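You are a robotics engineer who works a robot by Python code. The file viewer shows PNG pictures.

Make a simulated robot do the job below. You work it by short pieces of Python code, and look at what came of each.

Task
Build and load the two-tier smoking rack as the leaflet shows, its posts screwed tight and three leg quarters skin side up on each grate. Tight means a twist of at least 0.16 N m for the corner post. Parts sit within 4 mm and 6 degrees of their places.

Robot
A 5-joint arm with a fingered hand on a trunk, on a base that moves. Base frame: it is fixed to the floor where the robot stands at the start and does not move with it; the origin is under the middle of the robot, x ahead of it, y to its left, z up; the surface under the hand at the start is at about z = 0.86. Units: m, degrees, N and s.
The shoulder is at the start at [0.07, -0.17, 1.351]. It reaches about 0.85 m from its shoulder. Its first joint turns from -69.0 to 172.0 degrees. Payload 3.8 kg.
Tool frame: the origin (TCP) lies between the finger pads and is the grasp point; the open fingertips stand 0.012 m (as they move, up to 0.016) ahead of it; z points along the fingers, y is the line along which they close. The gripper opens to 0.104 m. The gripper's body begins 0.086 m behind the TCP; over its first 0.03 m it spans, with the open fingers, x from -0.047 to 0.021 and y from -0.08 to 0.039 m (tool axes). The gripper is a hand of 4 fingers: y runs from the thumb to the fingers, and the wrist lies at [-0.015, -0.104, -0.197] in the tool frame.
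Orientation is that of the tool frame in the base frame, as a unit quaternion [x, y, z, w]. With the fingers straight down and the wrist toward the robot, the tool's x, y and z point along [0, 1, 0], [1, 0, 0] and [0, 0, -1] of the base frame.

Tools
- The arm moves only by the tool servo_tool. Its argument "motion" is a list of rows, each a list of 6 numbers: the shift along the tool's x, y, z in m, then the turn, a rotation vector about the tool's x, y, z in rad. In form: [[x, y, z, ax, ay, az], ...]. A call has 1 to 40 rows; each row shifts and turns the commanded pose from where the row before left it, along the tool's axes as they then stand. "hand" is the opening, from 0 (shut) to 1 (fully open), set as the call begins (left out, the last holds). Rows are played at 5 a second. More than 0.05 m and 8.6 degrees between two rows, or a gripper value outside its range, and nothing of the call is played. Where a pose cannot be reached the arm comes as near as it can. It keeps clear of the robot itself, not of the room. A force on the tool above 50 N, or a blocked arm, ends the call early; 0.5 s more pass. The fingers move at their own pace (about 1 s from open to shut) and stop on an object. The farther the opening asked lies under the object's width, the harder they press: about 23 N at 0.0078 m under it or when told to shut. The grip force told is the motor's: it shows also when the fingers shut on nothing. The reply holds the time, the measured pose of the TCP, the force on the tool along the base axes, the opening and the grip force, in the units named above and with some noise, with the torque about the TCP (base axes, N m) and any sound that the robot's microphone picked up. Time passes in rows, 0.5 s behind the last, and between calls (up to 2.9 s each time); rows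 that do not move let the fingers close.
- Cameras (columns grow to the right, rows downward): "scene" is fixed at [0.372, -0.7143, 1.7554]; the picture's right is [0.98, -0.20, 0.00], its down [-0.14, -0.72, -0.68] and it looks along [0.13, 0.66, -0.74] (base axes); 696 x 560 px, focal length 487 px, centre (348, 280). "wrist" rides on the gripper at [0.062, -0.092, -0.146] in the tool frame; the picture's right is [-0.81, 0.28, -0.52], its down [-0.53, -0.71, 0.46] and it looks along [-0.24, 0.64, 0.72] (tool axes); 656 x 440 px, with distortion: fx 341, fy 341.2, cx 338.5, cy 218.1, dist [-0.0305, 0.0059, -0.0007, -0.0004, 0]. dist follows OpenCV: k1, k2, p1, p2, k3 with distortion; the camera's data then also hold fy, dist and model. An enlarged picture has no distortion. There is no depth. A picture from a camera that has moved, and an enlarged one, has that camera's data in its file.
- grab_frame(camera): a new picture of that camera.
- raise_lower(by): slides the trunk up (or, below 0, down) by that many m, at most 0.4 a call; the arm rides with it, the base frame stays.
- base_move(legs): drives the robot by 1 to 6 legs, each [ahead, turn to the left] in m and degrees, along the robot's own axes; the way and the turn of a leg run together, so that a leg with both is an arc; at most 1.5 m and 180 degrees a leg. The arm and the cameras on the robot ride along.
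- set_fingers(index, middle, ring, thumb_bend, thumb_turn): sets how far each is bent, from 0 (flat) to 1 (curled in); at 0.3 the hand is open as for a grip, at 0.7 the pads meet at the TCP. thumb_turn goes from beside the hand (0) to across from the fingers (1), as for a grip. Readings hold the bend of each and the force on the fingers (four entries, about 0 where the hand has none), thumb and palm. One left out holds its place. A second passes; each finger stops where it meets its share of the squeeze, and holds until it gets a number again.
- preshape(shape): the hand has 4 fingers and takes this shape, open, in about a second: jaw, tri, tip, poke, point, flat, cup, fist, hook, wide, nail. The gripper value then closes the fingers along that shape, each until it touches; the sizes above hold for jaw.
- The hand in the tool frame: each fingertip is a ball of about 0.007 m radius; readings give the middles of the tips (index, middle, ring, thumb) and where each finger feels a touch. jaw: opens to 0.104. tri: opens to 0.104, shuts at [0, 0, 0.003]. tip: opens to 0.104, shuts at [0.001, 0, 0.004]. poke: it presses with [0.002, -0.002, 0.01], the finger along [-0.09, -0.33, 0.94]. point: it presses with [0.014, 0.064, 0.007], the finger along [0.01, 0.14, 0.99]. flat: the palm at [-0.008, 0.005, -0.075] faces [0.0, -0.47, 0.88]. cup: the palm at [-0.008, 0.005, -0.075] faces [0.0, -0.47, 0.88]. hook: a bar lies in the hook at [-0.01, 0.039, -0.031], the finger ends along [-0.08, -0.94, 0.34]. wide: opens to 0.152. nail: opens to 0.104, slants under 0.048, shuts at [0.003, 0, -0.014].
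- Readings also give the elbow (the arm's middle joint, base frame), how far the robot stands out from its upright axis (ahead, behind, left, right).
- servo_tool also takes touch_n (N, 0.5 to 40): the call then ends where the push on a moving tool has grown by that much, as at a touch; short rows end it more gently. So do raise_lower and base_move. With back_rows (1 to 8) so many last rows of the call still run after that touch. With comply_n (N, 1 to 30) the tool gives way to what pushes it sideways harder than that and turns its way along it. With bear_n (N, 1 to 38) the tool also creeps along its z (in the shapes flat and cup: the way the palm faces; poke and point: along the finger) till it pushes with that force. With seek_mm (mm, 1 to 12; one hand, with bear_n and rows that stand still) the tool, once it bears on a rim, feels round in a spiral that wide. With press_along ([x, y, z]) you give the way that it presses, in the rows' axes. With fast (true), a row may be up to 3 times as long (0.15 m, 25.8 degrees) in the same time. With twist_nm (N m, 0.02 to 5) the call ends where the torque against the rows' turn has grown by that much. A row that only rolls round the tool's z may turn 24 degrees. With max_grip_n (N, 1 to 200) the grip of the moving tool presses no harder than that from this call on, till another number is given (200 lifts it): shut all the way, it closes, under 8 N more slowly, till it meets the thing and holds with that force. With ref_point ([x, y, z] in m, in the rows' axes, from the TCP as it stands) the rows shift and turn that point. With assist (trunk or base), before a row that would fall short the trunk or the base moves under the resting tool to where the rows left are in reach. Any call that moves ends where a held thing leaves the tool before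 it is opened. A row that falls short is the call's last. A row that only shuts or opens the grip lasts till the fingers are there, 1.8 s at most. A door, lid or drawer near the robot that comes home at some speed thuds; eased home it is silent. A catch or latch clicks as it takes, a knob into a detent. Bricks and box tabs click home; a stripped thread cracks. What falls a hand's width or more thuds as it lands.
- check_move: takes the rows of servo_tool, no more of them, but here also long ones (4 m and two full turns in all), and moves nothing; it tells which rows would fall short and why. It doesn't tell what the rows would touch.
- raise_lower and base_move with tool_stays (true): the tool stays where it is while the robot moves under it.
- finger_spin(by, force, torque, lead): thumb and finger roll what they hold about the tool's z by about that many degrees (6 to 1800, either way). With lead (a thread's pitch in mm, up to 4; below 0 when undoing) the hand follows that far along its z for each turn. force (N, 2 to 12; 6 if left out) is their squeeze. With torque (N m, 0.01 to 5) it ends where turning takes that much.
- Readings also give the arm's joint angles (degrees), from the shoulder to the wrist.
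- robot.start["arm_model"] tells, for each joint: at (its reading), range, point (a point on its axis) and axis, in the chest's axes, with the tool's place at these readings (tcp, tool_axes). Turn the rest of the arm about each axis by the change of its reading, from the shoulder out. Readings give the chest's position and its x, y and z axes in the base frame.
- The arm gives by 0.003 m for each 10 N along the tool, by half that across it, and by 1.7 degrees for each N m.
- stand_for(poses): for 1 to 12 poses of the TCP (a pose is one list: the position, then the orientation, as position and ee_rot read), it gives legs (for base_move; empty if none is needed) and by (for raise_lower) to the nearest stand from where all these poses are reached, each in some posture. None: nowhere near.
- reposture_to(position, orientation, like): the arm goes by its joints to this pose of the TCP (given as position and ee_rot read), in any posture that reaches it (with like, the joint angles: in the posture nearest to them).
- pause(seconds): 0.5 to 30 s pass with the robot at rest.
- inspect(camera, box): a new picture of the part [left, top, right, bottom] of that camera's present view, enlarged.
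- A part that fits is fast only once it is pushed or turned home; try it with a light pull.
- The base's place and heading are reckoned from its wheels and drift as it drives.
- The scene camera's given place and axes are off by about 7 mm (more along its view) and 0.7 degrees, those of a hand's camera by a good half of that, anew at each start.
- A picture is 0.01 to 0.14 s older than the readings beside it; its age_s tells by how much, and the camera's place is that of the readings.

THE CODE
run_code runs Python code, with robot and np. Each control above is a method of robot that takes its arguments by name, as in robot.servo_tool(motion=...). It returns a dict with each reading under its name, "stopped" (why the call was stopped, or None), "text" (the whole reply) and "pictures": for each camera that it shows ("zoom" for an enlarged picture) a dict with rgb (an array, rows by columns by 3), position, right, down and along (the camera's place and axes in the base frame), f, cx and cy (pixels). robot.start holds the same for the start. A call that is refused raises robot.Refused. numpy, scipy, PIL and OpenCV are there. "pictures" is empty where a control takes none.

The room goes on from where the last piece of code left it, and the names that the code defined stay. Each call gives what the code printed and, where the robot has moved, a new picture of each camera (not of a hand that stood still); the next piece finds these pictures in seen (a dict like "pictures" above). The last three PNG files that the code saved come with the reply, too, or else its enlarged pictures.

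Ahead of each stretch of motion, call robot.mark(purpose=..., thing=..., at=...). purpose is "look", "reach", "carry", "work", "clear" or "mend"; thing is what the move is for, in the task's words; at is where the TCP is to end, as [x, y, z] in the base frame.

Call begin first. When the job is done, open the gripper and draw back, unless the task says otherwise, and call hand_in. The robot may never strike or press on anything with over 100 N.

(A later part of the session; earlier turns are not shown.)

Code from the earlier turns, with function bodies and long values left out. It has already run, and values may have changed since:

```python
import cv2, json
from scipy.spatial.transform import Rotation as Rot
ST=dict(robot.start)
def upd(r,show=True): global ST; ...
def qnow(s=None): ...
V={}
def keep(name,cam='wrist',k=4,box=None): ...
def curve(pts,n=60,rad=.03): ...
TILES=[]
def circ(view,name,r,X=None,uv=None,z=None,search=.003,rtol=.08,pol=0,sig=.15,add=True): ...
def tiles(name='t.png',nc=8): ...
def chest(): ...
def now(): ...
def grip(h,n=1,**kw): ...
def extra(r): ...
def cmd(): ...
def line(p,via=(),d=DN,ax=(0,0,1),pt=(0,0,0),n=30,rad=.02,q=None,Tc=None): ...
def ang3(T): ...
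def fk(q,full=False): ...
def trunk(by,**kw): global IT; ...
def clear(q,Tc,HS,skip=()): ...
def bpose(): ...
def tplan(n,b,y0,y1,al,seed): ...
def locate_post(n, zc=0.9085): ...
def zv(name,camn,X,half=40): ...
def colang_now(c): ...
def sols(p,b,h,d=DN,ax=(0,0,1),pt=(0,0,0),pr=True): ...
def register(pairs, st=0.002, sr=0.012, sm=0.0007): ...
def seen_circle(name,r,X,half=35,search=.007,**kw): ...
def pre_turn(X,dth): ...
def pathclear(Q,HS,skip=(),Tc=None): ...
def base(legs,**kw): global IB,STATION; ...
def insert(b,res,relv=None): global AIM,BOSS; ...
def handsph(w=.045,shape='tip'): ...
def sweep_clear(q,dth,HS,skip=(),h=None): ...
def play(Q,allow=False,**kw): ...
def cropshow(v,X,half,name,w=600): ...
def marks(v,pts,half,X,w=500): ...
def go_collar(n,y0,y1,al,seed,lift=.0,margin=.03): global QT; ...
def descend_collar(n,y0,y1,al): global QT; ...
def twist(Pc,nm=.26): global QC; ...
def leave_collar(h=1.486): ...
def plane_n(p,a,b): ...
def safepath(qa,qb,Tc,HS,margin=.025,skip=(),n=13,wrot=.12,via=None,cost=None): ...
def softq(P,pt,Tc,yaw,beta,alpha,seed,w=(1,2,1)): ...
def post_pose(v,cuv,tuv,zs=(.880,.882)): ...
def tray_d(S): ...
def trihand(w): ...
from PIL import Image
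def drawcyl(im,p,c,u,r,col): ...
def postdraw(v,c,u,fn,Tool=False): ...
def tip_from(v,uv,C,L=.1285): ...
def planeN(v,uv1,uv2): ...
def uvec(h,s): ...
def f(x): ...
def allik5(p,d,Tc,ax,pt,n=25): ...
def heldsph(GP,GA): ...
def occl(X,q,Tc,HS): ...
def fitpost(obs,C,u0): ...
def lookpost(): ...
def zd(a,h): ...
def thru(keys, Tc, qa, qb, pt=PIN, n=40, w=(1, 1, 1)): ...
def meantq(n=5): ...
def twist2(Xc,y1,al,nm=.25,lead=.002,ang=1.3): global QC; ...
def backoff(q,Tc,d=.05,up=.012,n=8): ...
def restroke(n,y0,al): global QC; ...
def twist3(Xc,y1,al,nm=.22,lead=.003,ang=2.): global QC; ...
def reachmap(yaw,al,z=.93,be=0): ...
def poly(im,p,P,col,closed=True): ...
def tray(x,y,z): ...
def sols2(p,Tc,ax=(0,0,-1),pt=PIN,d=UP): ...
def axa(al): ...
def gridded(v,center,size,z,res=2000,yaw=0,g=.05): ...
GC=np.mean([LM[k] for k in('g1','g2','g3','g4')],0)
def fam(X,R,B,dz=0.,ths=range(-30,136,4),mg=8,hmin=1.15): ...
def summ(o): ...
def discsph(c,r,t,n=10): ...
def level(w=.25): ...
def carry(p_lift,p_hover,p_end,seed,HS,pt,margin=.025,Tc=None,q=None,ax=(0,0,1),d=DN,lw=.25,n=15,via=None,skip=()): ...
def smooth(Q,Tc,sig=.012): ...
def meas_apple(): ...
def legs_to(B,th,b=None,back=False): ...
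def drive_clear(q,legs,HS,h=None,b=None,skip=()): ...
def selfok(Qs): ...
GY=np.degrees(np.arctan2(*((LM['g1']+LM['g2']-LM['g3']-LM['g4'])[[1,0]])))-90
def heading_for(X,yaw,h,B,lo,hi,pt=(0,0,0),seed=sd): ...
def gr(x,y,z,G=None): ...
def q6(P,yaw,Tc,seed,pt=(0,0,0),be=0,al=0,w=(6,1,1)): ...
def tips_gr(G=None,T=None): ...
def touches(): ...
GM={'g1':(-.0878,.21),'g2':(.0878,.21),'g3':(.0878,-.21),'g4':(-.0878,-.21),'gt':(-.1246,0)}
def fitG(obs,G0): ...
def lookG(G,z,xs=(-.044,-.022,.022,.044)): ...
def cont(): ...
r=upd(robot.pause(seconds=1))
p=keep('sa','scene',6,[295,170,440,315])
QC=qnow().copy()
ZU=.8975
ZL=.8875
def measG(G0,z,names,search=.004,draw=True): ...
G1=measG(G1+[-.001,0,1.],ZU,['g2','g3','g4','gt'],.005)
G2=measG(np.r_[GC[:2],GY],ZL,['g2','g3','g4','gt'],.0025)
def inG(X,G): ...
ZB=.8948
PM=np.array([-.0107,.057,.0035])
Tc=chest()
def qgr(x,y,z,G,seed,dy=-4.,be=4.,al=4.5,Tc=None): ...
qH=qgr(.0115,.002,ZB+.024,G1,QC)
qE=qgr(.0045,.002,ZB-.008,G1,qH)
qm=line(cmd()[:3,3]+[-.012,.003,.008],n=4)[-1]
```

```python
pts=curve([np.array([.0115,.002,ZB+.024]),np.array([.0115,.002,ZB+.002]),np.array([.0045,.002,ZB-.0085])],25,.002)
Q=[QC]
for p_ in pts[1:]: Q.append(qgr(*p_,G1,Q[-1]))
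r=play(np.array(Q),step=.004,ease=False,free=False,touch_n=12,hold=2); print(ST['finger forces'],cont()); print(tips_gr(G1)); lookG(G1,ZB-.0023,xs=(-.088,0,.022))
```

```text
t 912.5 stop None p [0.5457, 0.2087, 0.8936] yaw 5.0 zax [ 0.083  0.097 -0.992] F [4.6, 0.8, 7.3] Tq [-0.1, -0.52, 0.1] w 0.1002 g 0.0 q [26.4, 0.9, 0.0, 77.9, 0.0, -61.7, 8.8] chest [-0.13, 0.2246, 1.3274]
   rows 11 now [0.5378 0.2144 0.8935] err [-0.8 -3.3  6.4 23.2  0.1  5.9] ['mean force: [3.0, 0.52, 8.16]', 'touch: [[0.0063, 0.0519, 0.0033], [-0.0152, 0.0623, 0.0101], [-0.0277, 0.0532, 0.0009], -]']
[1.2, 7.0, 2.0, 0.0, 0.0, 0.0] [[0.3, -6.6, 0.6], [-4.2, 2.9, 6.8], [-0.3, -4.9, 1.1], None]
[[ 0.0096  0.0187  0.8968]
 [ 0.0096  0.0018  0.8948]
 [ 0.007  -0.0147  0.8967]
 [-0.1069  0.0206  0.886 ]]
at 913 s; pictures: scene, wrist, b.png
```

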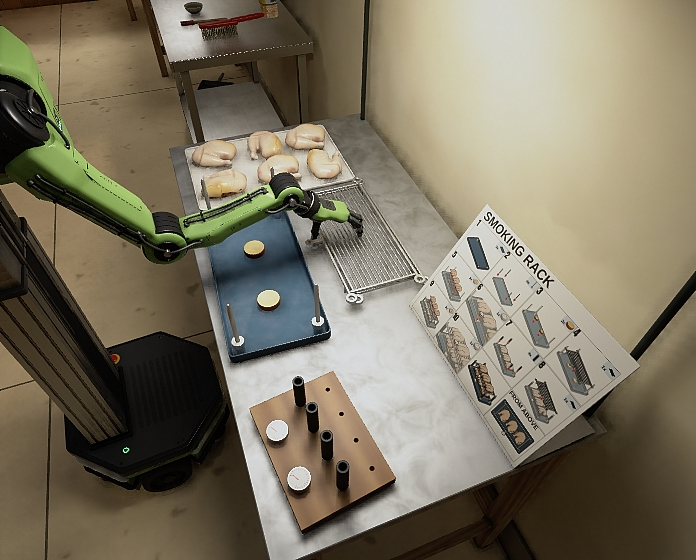

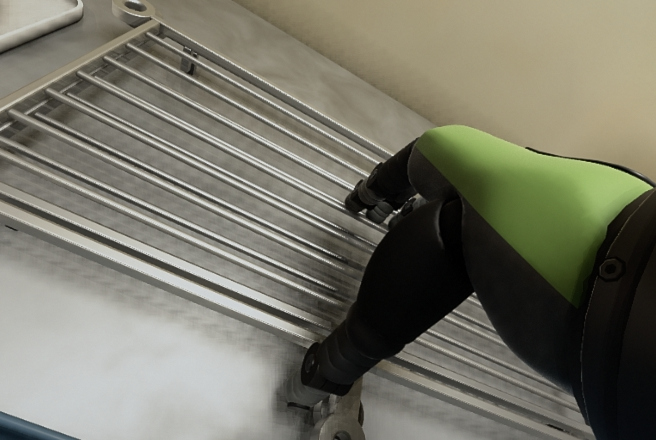

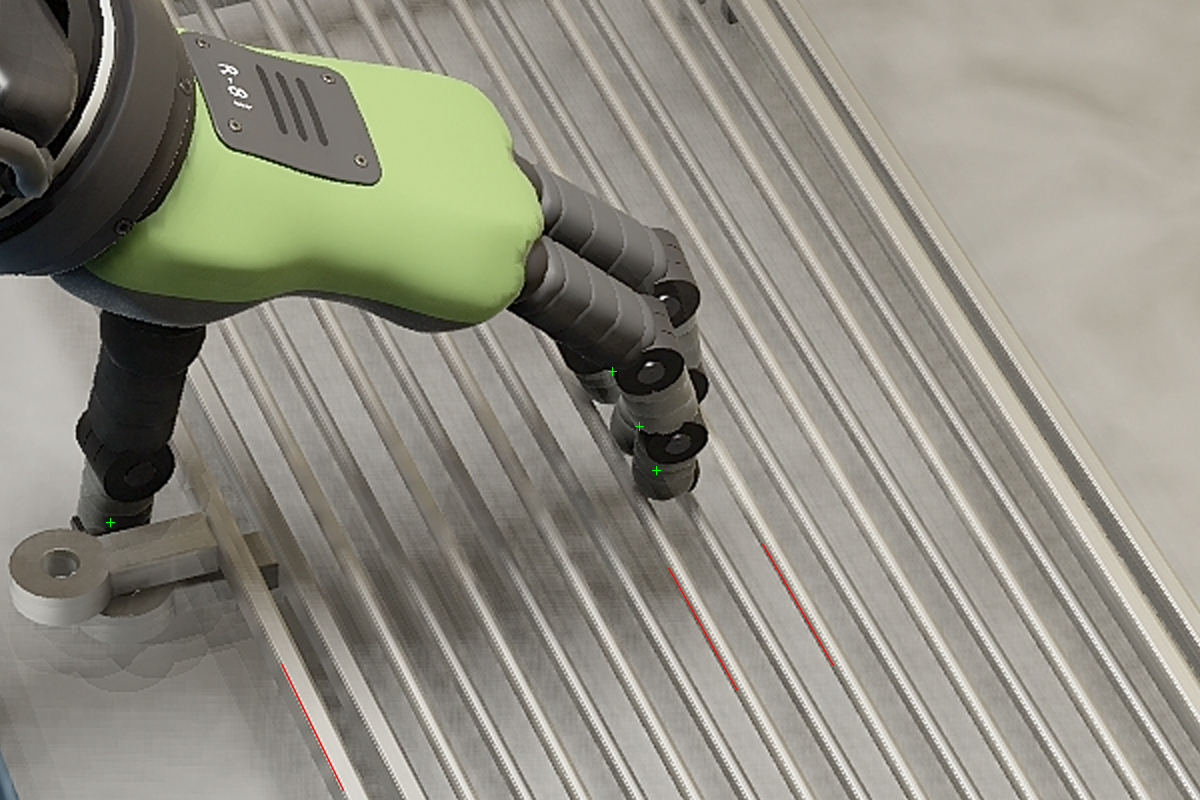

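```python
grip(.595,3); print(cont()); print(tips_gr(G1)); lookG(G1,ZB-.0023,xs=(-.088,0,.022))
```

```text
t 914.6 stop None p [0.5443, 0.2078, 0.8946] yaw 4.8 zax [ 0.079  0.098 -0.992] F [3.9, -0.2, 7.9] Tq [0.07, -0.32, 0.05] w 0.0953 g 14.5 q [26.4, 0.8, 0.0, 77.8, 0.0, -61.9, 8.9] chest [-0.1301, 0.2241, 1.3274]
    [11.2, 2.8, 3.5, 0.0, 12.7, 0.0] [[0.0057, 0.0569, 0.0027], [-0.0116, 0.0579, 0.0042], [-0.028, 0.0591, 0.0004], [0.0003, -0.0471, 0.0036]] ['mean force: [2.63, -0.11, 7.86]', 'touch: [[0.0065, 0.052, 0.0016], [-0.0113, 0.0526, 0.0033], [-0.0288, 0.0537, -0.0003], [-0.0006, -0.0407, 0.0007]]']
[[0.8, -4.9, -1.1], [0.3, -5.3, -0.9], [-0.8, -5.4, -0.7], [-0.9, 6.4, -2.9]]
[[ 0.007   0.0196  0.8953]
 [ 0.0071  0.0025  0.8923]
 [ 0.007  -0.0142  0.8947]
 [-0.0966  0.0212  0.8848]]
at 915 s; pictures: scene, wrist, b.png
```

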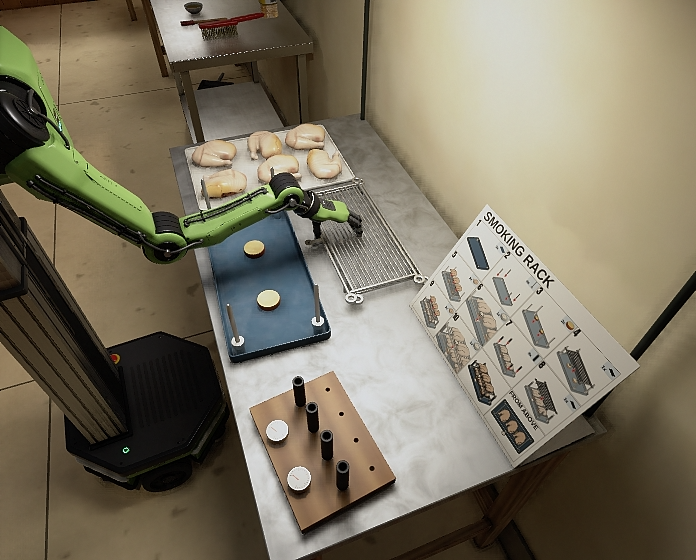

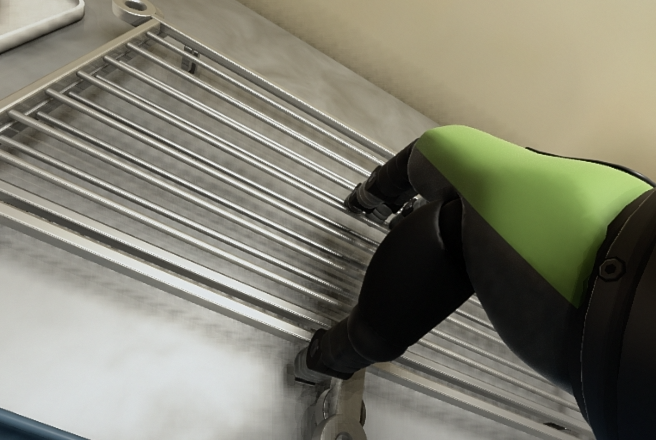

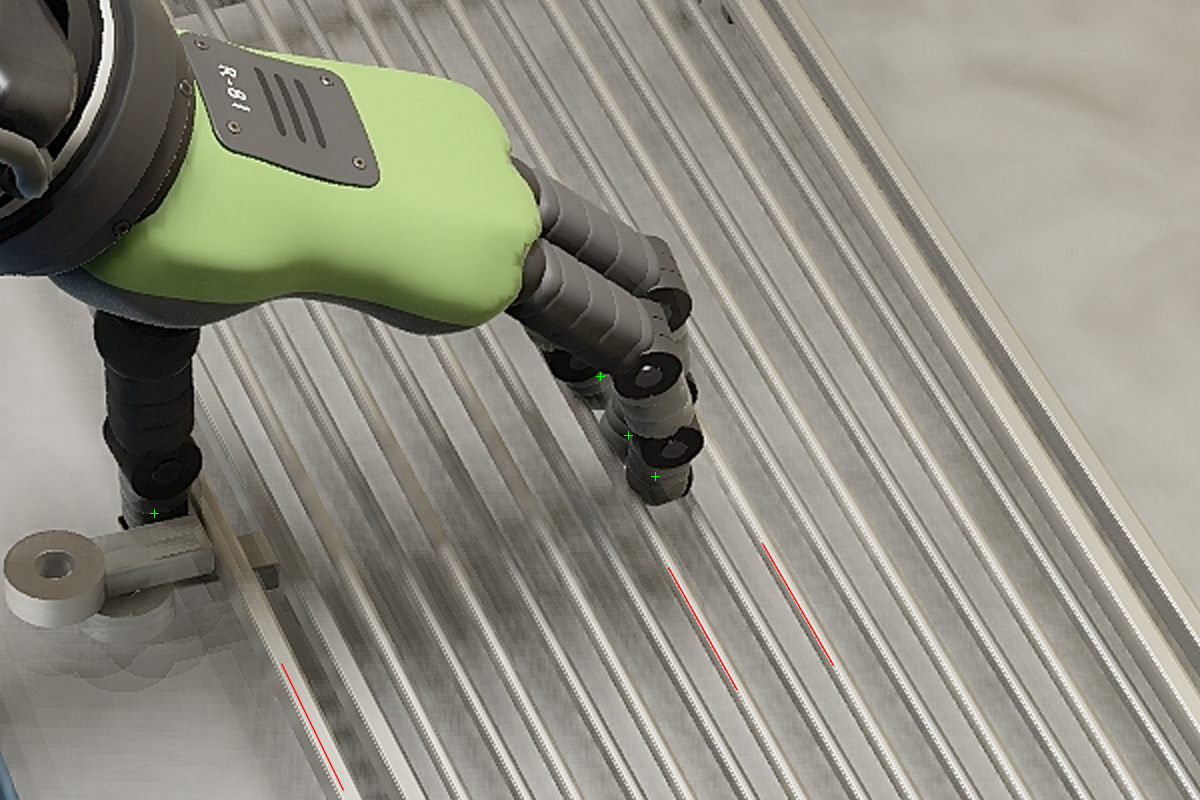

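```python
Q=[QC]+[qgr(*p_,G1,QC) for p_ in np.linspace([.0045,.002,ZB-.0085],[.0015,.002,ZB-.0115],5)[1:]]
r=play(np.array(Q),step=.0012,ease=False,free=False,hand=.655,hold=3); print(ST['finger forces'],ST['fingertips'],cont()); print(tips_gr(G1)); lookG(G1,ZB-.0023,xs=(-.088,0,.022))
```

```text
t 916.5 stop None p [0.5423, 0.2083, 0.8878] yaw 4.8 zax [ 0.078  0.099 -0.992] F [1.8, 1.2, 5.5] Tq [-0.02, -0.34, 0.06] w 0.0978 g 0.1 q [25.8, 0.9, 0.0, 78.0, 0.0, -61.6, 9.0] chest [-0.1301, 0.2246, 1.3274]
   rows 7 now [0.5338 0.2137 0.8884] err [-0.5 -2.   4.5 16.3 -0.9  2.6] ['mean force: [1.94, 0.46, 6.61]', 'touch: [[0.0048, 0.0547, -0.0006], [-0.0087, 0.0625, 0.0042], [-0.0275, 0.057, -0.0046], -]']
[4.6, 5.0, 1.0, 0.0, 0.0, 0.0] [[0.0056, 0.0593, 0.0018], [-0.0111, 0.0601, 0.0046], [-0.0277, 0.0622, -0.0003], [0.0005, -0.0484, 0.0044]] [[-0.8, -4.6, -2.4], [2.4, 2.4, -0.4], [0.2, -5.2, -4.3], None]
[[ 0.0062  0.0179  0.8923]
 [ 0.0063  0.0015  0.888 ]
 [ 0.0069 -0.0155  0.8916]
 [-0.1009  0.0204  0.8799]]
at 917 s; pictures: scene, wrist, b.png
```

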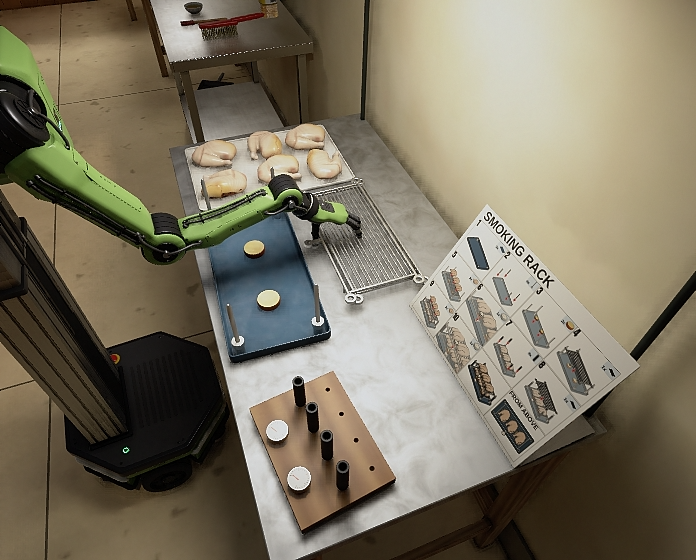

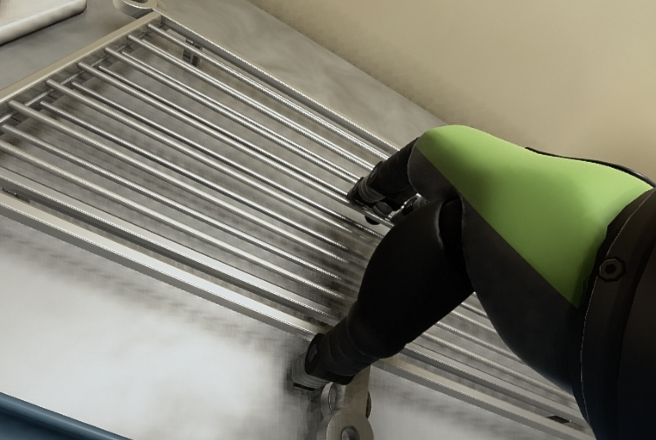

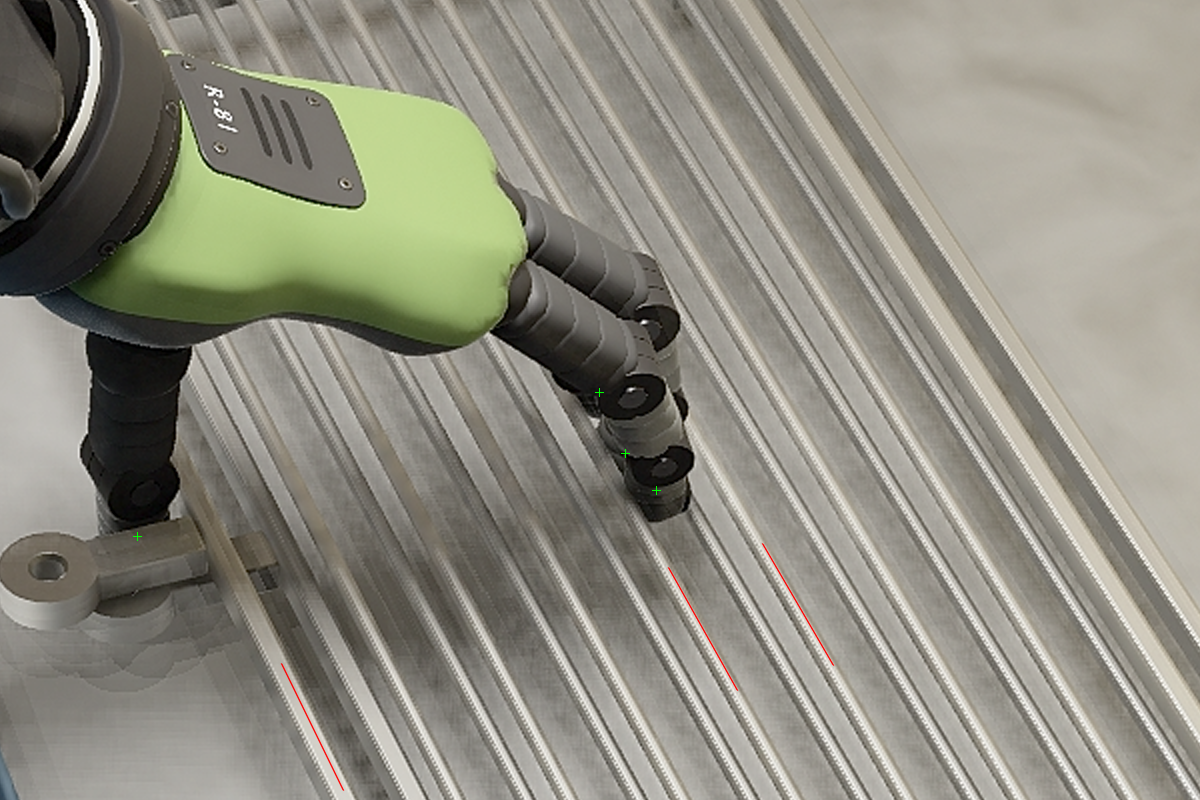

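```python
grip(0,4,max_grip_n=200); print(cont()); print(tips_gr(G1)); lookG(G1,ZB-.0023,xs=(-.088,0,.022))
```

```text
t 918.3 stop None p [0.5419, 0.2077, 0.8874] yaw 4.9 zax [ 0.087  0.101 -0.991] F [2.1, -1.6, 4.9] Tq [0.14, -0.75, 0.11] w 0.0867 g 23.5 q [25.5, 0.8, 0.0, 78.0, 0.0, -60.8, 9.0] chest [-0.1299, 0.2242, 1.3274]
    [22.8, 13.0, 3.9, 0.0, 27.2, 0.0] [[0.0062, 0.0587, 0.0017], [-0.0112, 0.0575, 0.0035], [-0.0282, 0.0608, -0.001], [0.0004, -0.0411, 0.0031]] ['mean force: [0.16, -0.26, 5.55]', 'touch: [[0.0046, 0.0601, 0.0011], [-0.0113, 0.0547, -0.0012], [-0.0279, 0.0574, -0.0034], [0.0009, -0.0386, -0.0047]]']
[[-1.6, 1.4, -0.6], [-0.1, -2.8, -4.7], [0.3, -3.4, -2.4], [0.5, 2.5, -7.8]]
[[ 0.0058  0.0198  0.8916]
 [ 0.0037  0.0027  0.8881]
 [ 0.0056 -0.0148  0.8913]
 [-0.0936  0.0208  0.8802]]
at 918 s; pictures: scene, wrist, b.png
```

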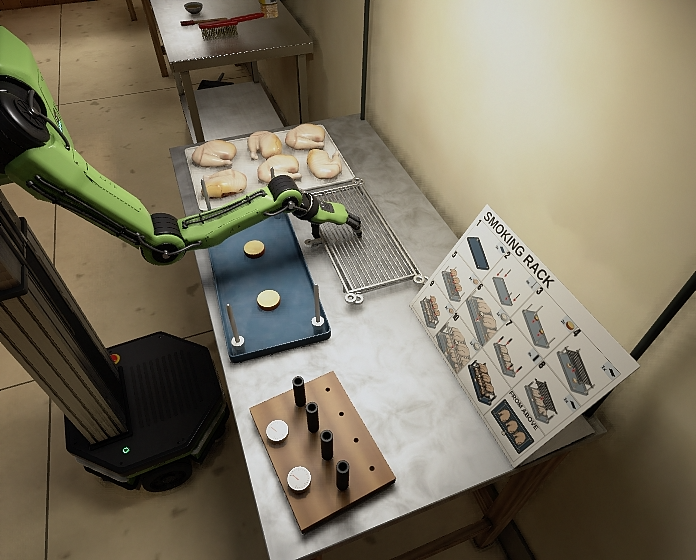

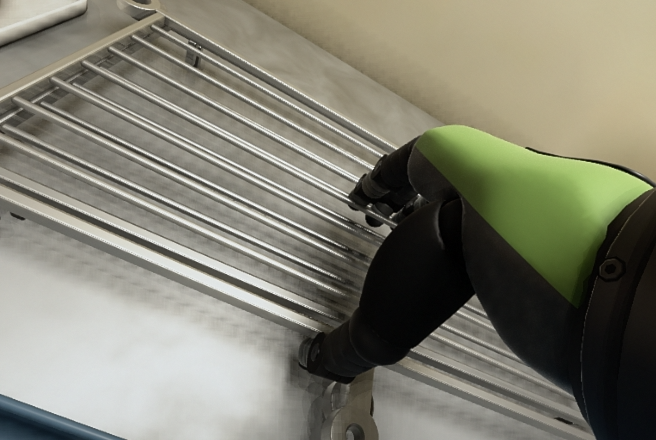

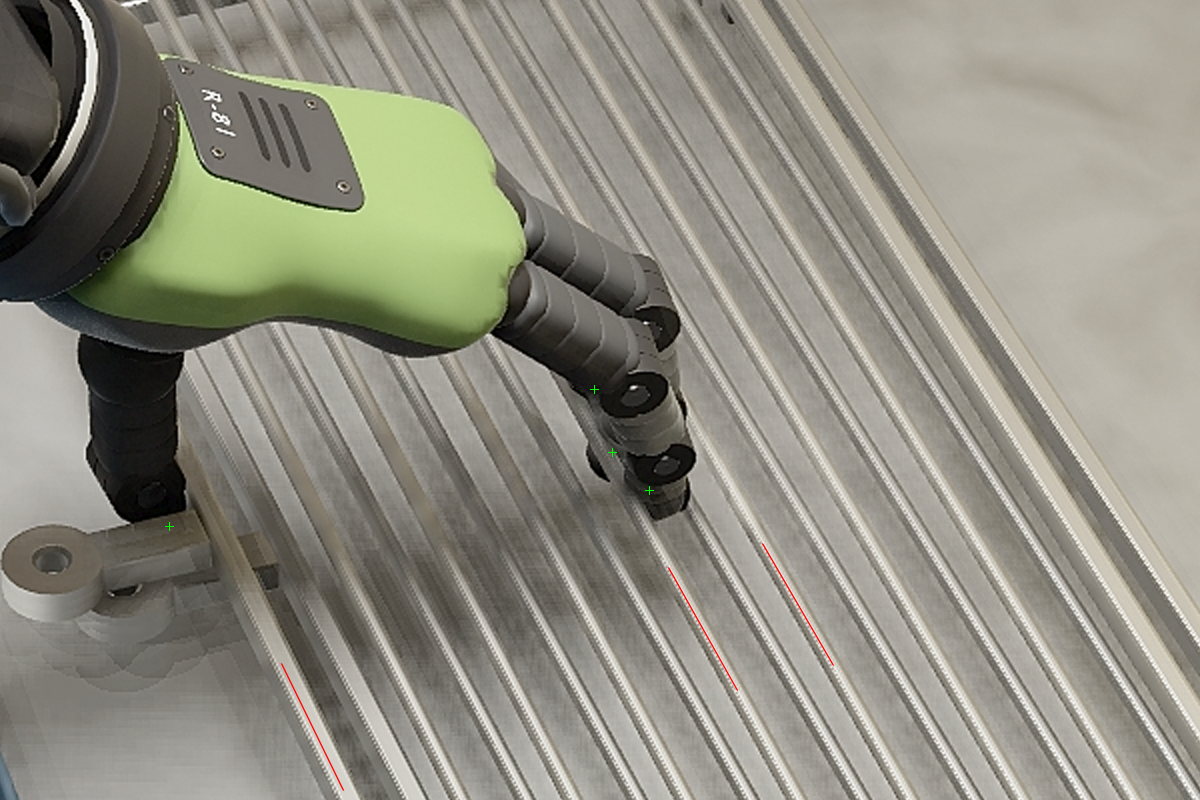

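```python
robot.mark(purpose='carry',thing='grate',at=(now()[:3,3]+[0,0,.03]).tolist())
trunk(.036,touch_n=28); r=upd(robot.pause(seconds=1)); print(r['fingertips'],r['finger forces'],extra(r),cont()); lookG(G1,ZB-.0023,xs=())
p=keep('sa','scene',6,[295,160,440,315]); Image.fromarray(p['rgb']).save('a.png')
```

```text
t 921.4 stop None p [0.5401, 0.2107, 0.9262] yaw 5.2 zax [ 0.093  0.099 -0.991] F [-3.5, 3.0, 2.7] Tq [-0.06, -1.07, 0.22] w 0.0655 g 23.0 q [25.1, 0.8, 0.0, 79.1, 0.0, -61.1, 8.6] chest [-0.1288, 0.2242, 1.3628]
   trunk ['touch: [[0.0068, 0.0393, 0.003], [-0.0111, 0.0575, 0.0098], [-0.0312, 0.0591, 0.0064], [0.0014, -0.0301, -0.0161]]']
t 922.4 stop None p [0.5405, 0.2105, 0.926] yaw 5.3 zax [ 0.094  0.098 -0.991] F [-3.4, 3.9, 2.1] Tq [-0.07, -1.09, 0.28] w 0.0666 g 23.0 q [25.1, 0.8, 0.0, 79.1, 0.0, -60.9, 8.5] chest [-0.1286, 0.2242, 1.3627]
[[0.0061, 0.042, 0.0048], [-0.0093, 0.0569, 0.0036], [-0.0267, 0.0558, 0.0004], [0.0007, -0.0268, 0.0021]] [8.2, 16.0, 4.0, 0.0, 25.4, 0.0] ['mean force: [-2.56, 4.22, 1.45]', 'touch: [[0.0061, 0.0381, 0.0033], [-0.0109, 0.0582, 0.01], [-0.0309, 0.0584, 0.0069], [0.0003, -0.0296, -0.0152]]'] [[0.0, -3.9, -1.5], [-1.6, 1.3, 6.4], [-4.2, 2.6, 6.5], [-0.4, -2.8, -17.3]]
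at 922 s; pictures: scene, wrist, b.png, a.png
```

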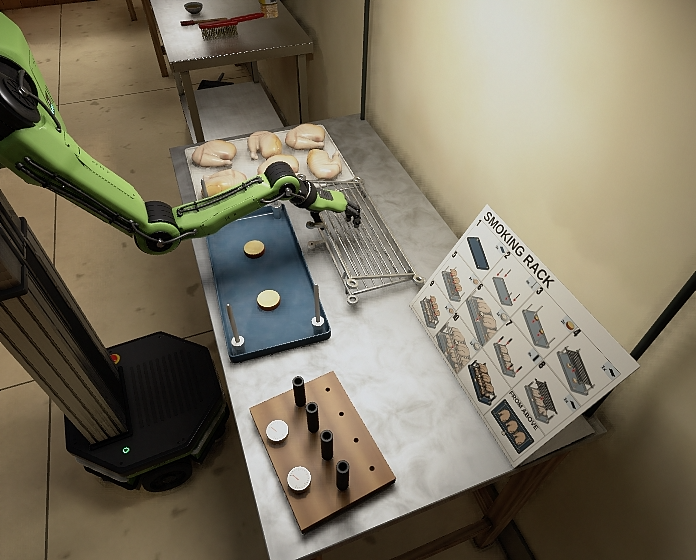

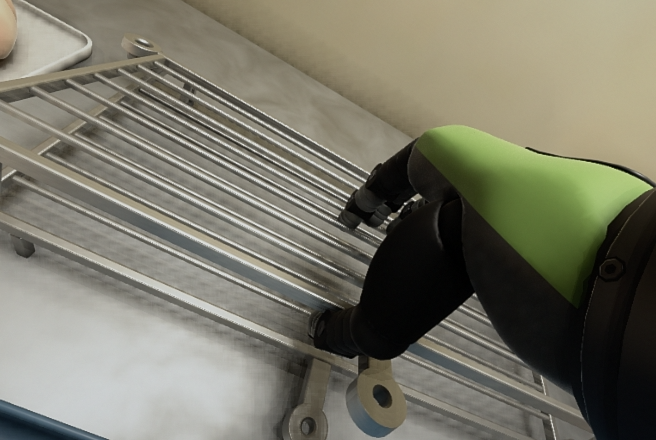

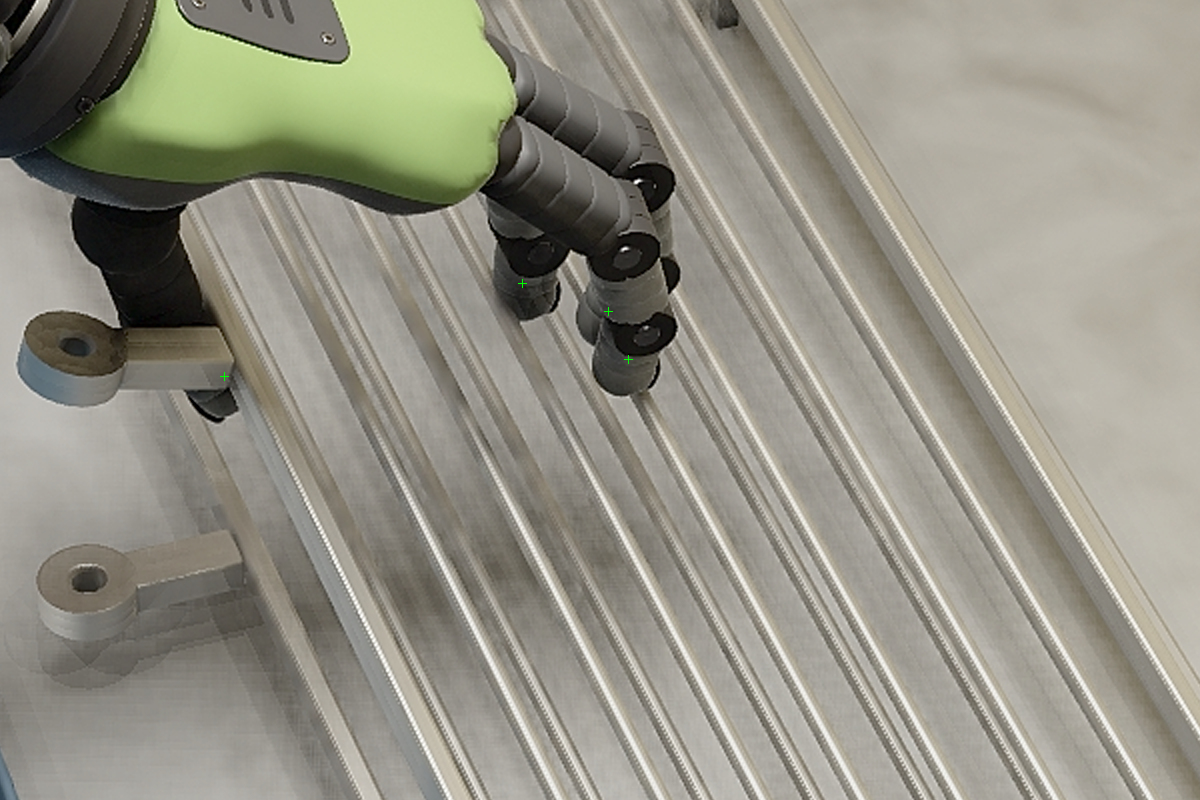

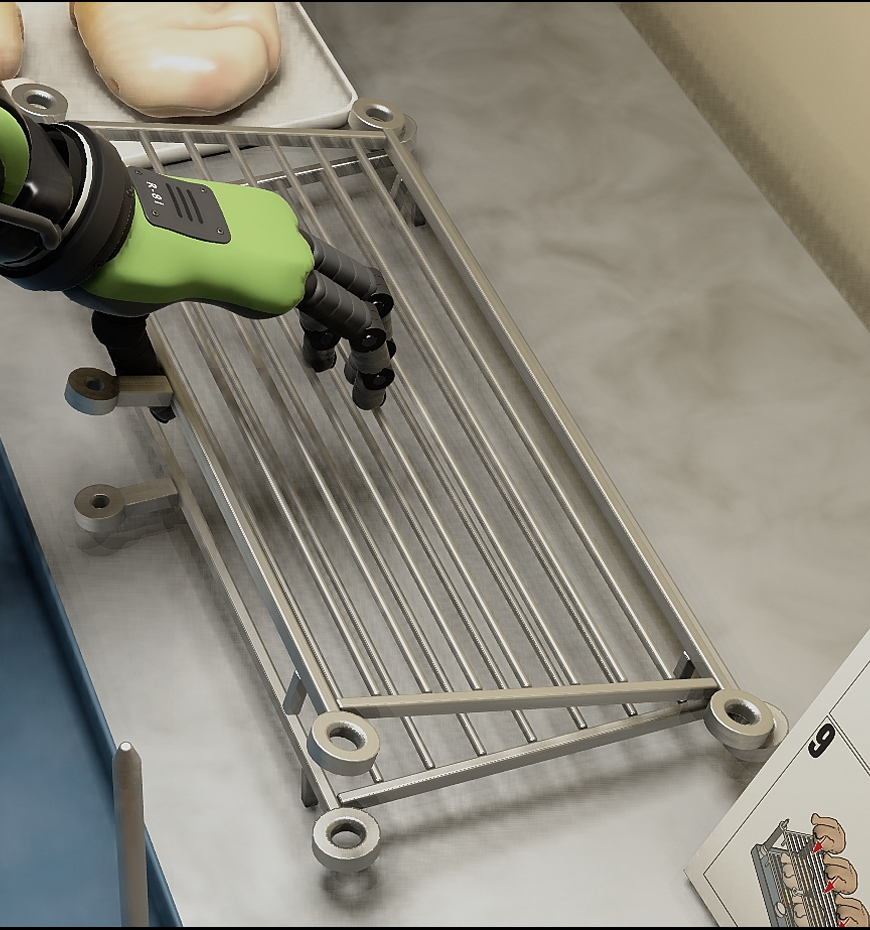

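```python
robot.mark(purpose='mend',thing='grate',at=now()[:3,3].tolist())
r=upd(robot.set_fingers(middle=.245,ring=.245)); print(r['bend'],r['fingertips'],r['finger forces'],extra(r))
r=upd(robot.pause(seconds=1)); print(r['bend'],r['fingertips'],r['finger forces'],extra(r),cont())
lookG(G1,ZB-.0023,xs=())
p=keep('sa','scene',6,[295,160,440,315]); Image.fromarray(p['rgb']).save('a.png')
```

```text
t 923.4 stop None p [0.5389, 0.2063, 0.9209] yaw 4.6 zax [ 0.069  0.099 -0.993] F [-2.6, 0.6, -3.4] Tq [0.02, -0.4, -0.07] w 0.0523 g 14.8 q [25.5, 0.9, 0.0, 78.3, 0.0, -62.0, 9.2] chest [-0.1281, 0.2239, 1.3622]
[0.39, 0.23, 0.24, 0.57, 1.0] [[0.0067, 0.0462, 0.0048], [-0.0102, 0.0706, 0.0001], [-0.0281, 0.0676, -0.0027], [-0.0005, -0.0204, 0.0012]] [12.4, 0.1, 0.0, 0.1, 17.0, 0.1] ['mean force: [-2.69, 1.65, -1.28]', 'touch: [[0.0075, 0.0434, -0.0007], -, -, [0.0017, -0.0274, -0.0172]]']
t 924.4 stop None p [0.5387, 0.2063, 0.9214] yaw 4.6 zax [ 0.069  0.099 -0.993] F [-2.0, 0.4, -2.8] Tq [0.04, -0.41, -0.08] w 0.0535 g 15.2 q [25.5, 1.0, 0.0, 78.3, 0.0, -62.0, 9.2] chest [-0.1293, 0.2238, 1.3622]
[0.39, 0.23, 0.24, 0.54, 1.0] [[0.0067, 0.0472, 0.0056], [-0.0102, 0.0706, 0.0001], [-0.0281, 0.0676, -0.0027], [-0.0004, -0.0208, 0.0011]] [13.7, 0.0, 0.1, 0.1, 17.1, 0.0] ['mean force: [-1.99, 0.46, -2.57]', 'touch: [[0.0077, 0.0426, -0.0003], -, -, [0.0012, -0.0255, -0.0164]]'] [[1.0, -4.6, -5.9], None, None, [1.6, -4.7, -17.5]]
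at 924 s; pictures: scene, wrist, b.png, a.png
```

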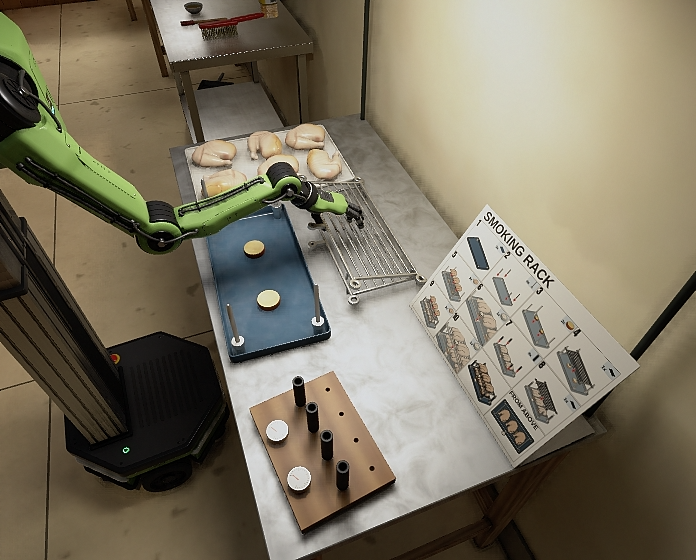

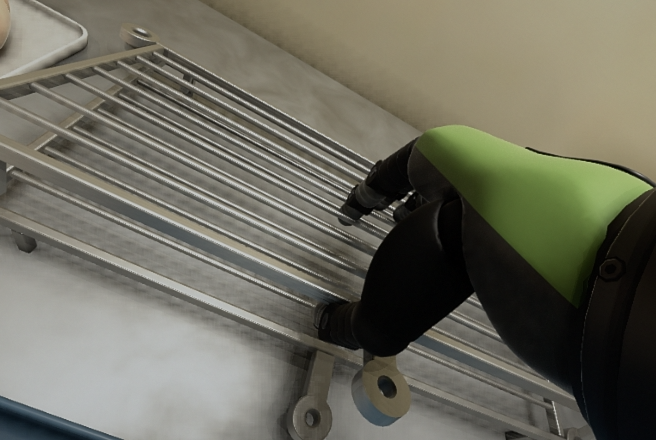

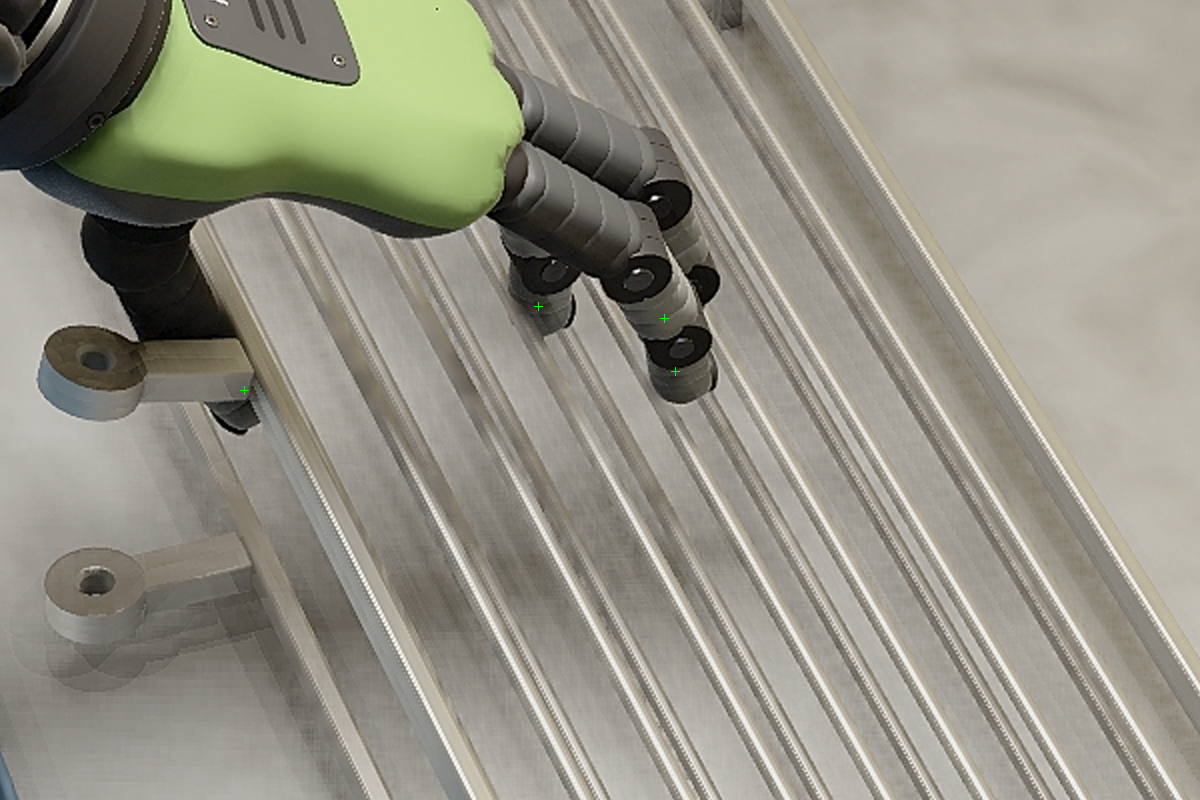

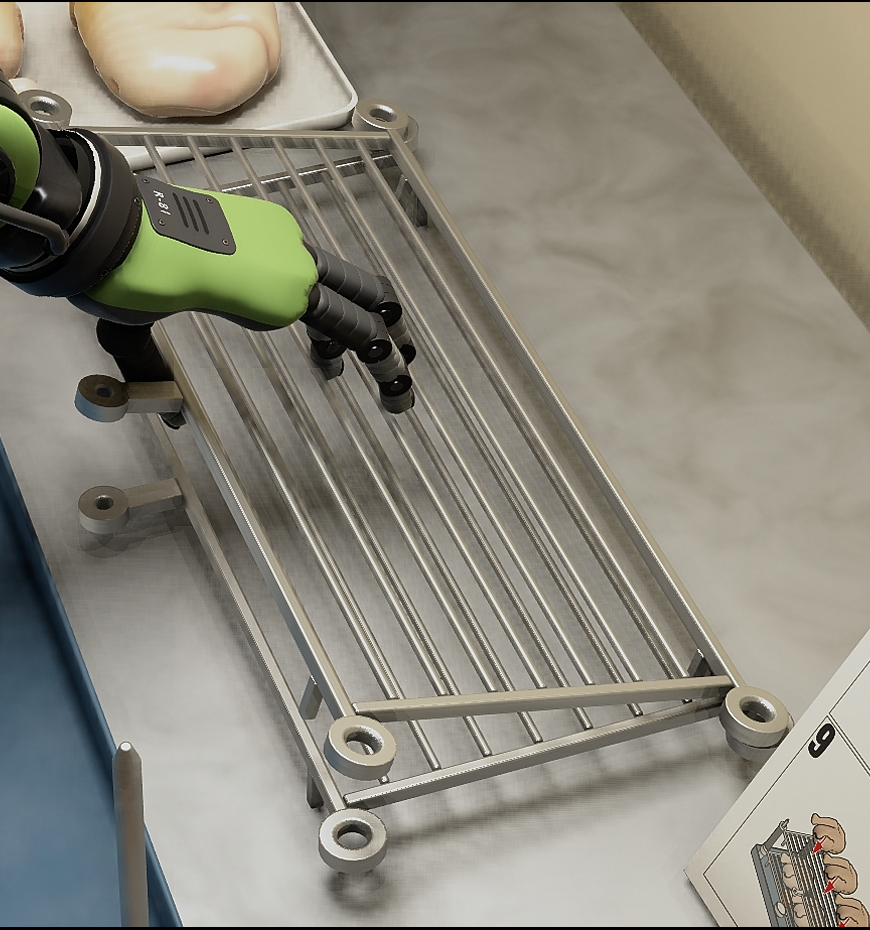

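```python
r=upd(robot.set_fingers(middle=.225,ring=.2)); print(r['fingertips'],r['finger forces'])
PR=np.array([0,-.0225,-.020]); T=cmd(); y_,be_,al_=ang3(T); P0=(T@np.r_[PR,1])[:3]; Tc=chest(); print(y_,be_,al_,np.round(ang3(now()),1),P0,(now()@np.r_[PR,1])[:3])
Q=[QC]
for be in np.linspace(be_,be_-10,8)[1:]: Q.append(q6(P0,y_,Tc,Q[-1],pt=PR,be=be,al=al_,w=(4,4,1)))
print(np.round(ang3(Tc@fk(Q[-1])),1))
r=play(np.array(Q),ang=1.3,ease=False,free=False,hold=2,touch_n=15); print(ST['finger forces'],ST['fingertips'],cont())
lookG(G1,ZB-.0023,xs=())
p=keep('sa','scene',6,[295,160,440,315]); Image.fromarray(p['rgb']).save('a.png')
```

```text
t 925.6 stop None p [0.5391, 0.2064, 0.9208] yaw 4.6 zax [ 0.068  0.097 -0.993] F [-2.1, 0.6, -3.5] Tq [0.05, -0.37, -0.08] w 0.0518 g 14.4 q [25.6, 1.0, 0.0, 78.2, 0.0, -62.0, 9.2] chest [-0.1282, 0.2235, 1.363]
[[0.0076, 0.0458, 0.005], [-0.011, 0.0714, 0.0013], [-0.0289, 0.0732, -0.0056], [0.0003, -0.0196, 0.0]] [11.9, 0.0, 0.1, 0.1, 16.5, 0.0]
5.128571629035683 3.9977507328771327 5.200940711724204 [5.  4.5 5.2] [0.5085 0.2096 0.9373] [0.508  0.2083 0.9403]
[ 5.1 -6.   3.9]
t 928.1 stop None p [0.5367, 0.2067, 0.9177] yaw 4.7 zax [-0.099  0.061 -0.993] F [1.6, 0.7, -1.8] Tq [0.03, -0.63, 0.06] w 0.0532 g 19.7 q [31.6, 0.9, 0.0, 71.0, 0.0, -70.7, 8.8] chest [-0.1282, 0.2233, 1.363]
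   rows 10 now [0.5283 0.2118 0.9177] err [ 0.7  0.6  2.6 12.5  0.3  1.6] ['mean force: [0.81, 0.01, -2.76]', 'touch: [[0.0082, 0.0426, -0.0119], -, [-0.0303, 0.0679, -0.0118], [-0.0002, -0.0279, -0.0155]]']
[15.6, 0.0, 3.8, 0.1, 19.8, 0.1] [[0.007, 0.0446, 0.005], [-0.011, 0.0728, 0.0009], [-0.0305, 0.0751, -0.0051], [0.0008, -0.0219, 0.0009]] [[1.2, -2.0, -16.9], None, [0.2, -7.2, -6.7], [-1.0, -6.0, -16.4]]
at 928 s; pictures: scene, wrist, b.png, a.png
```

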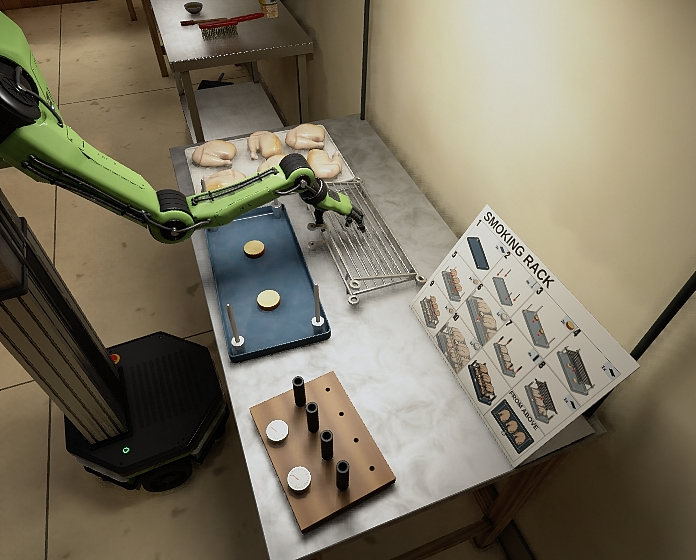

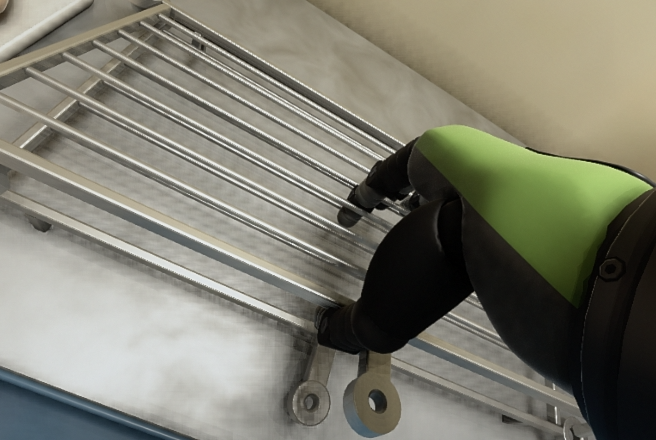

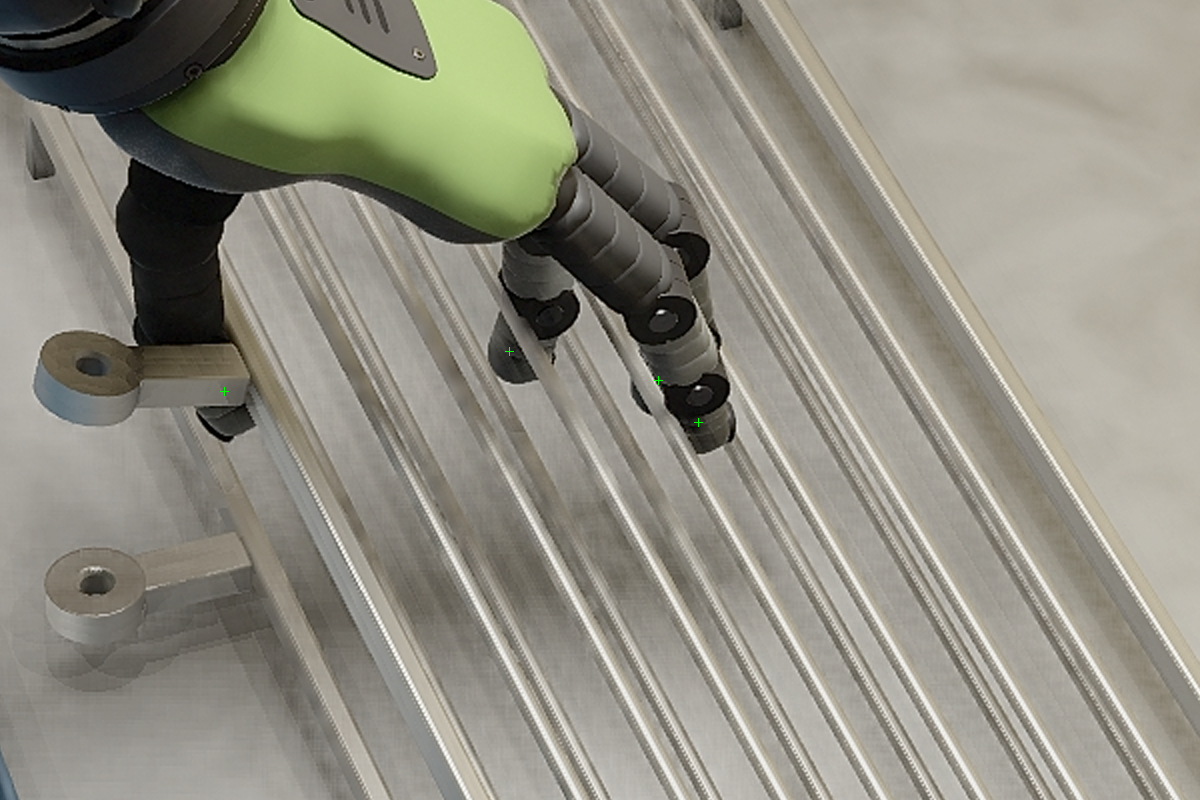

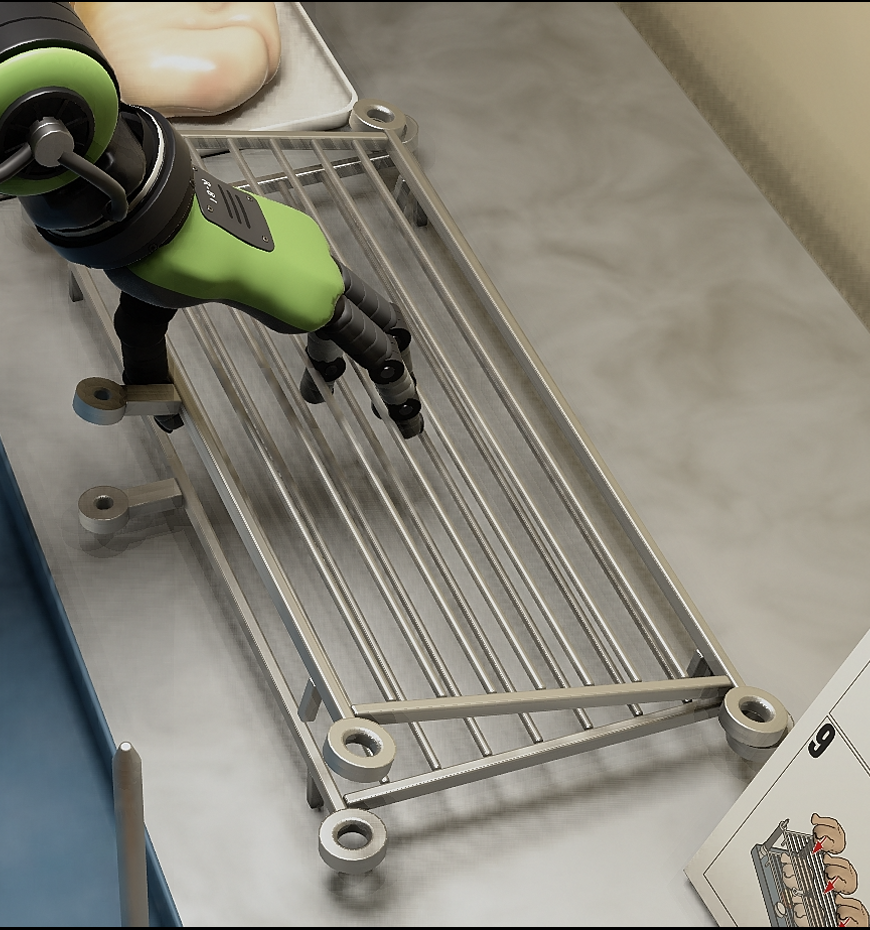

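```python
r=upd(robot.set_fingers(middle=.5,ring=.5)); print(r['fingertips'],r['finger forces'])
r=upd(robot.pause(seconds=.5)); print(r['fingertips'],r['finger forces'],extra(r),cont())
```

```text
t 929.3 stop None p [0.5363, 0.2087, 0.9172] yaw 5.0 zax [-0.096  0.061 -0.994] F [2.6, -1.3, -2.5] Tq [0.06, -0.55, 0.11] w 0.0551 g 23.2 q [31.6, 0.7, 0.0, 71.0, 0.0, -70.7, 8.7] chest [-0.128, 0.2232, 1.363]
[[0.0074, 0.0416, 0.005], [-0.0131, 0.0653, 0.0027], [-0.029, 0.0712, -0.0032], [-0.0016, -0.0286, 0.0019]] [11.5, 9.3, 3.1, 0.1, 23.1, 0.1]
t 929.8 stop None p [0.5362, 0.2088, 0.9172] yaw 5.0 zax [-0.099  0.061 -0.993] F [1.9, -1.4, -2.0] Tq [0.11, -0.6, 0.13] w 0.0551 g 23.7 q [31.6, 0.7, 0.0, 71.0, 0.0, -70.7, 8.7] chest [-0.128, 0.2231, 1.363]
[[0.0074, 0.0416, 0.005], [-0.0131, 0.0653, 0.0027], [-0.029, 0.0712, -0.0032], [-0.0016, -0.0286, 0.0019]] [11.7, 9.3, 3.1, 0.0, 23.3, 0.0] ['mean force: [1.22, -0.46, -2.28]', 'touch: [[0.0074, 0.041, -0.0119], [-0.0134, 0.0625, -0.0066], [-0.0295, 0.0637, -0.0111], [0.0, -0.0303, -0.0164]]'] [[0.0, -0.6, -16.9], [-0.3, -2.8, -9.3], [-0.5, -7.5, -7.9], [1.6, -1.7, -18.3]]
at 930 s; pictures: scene, wrist
```

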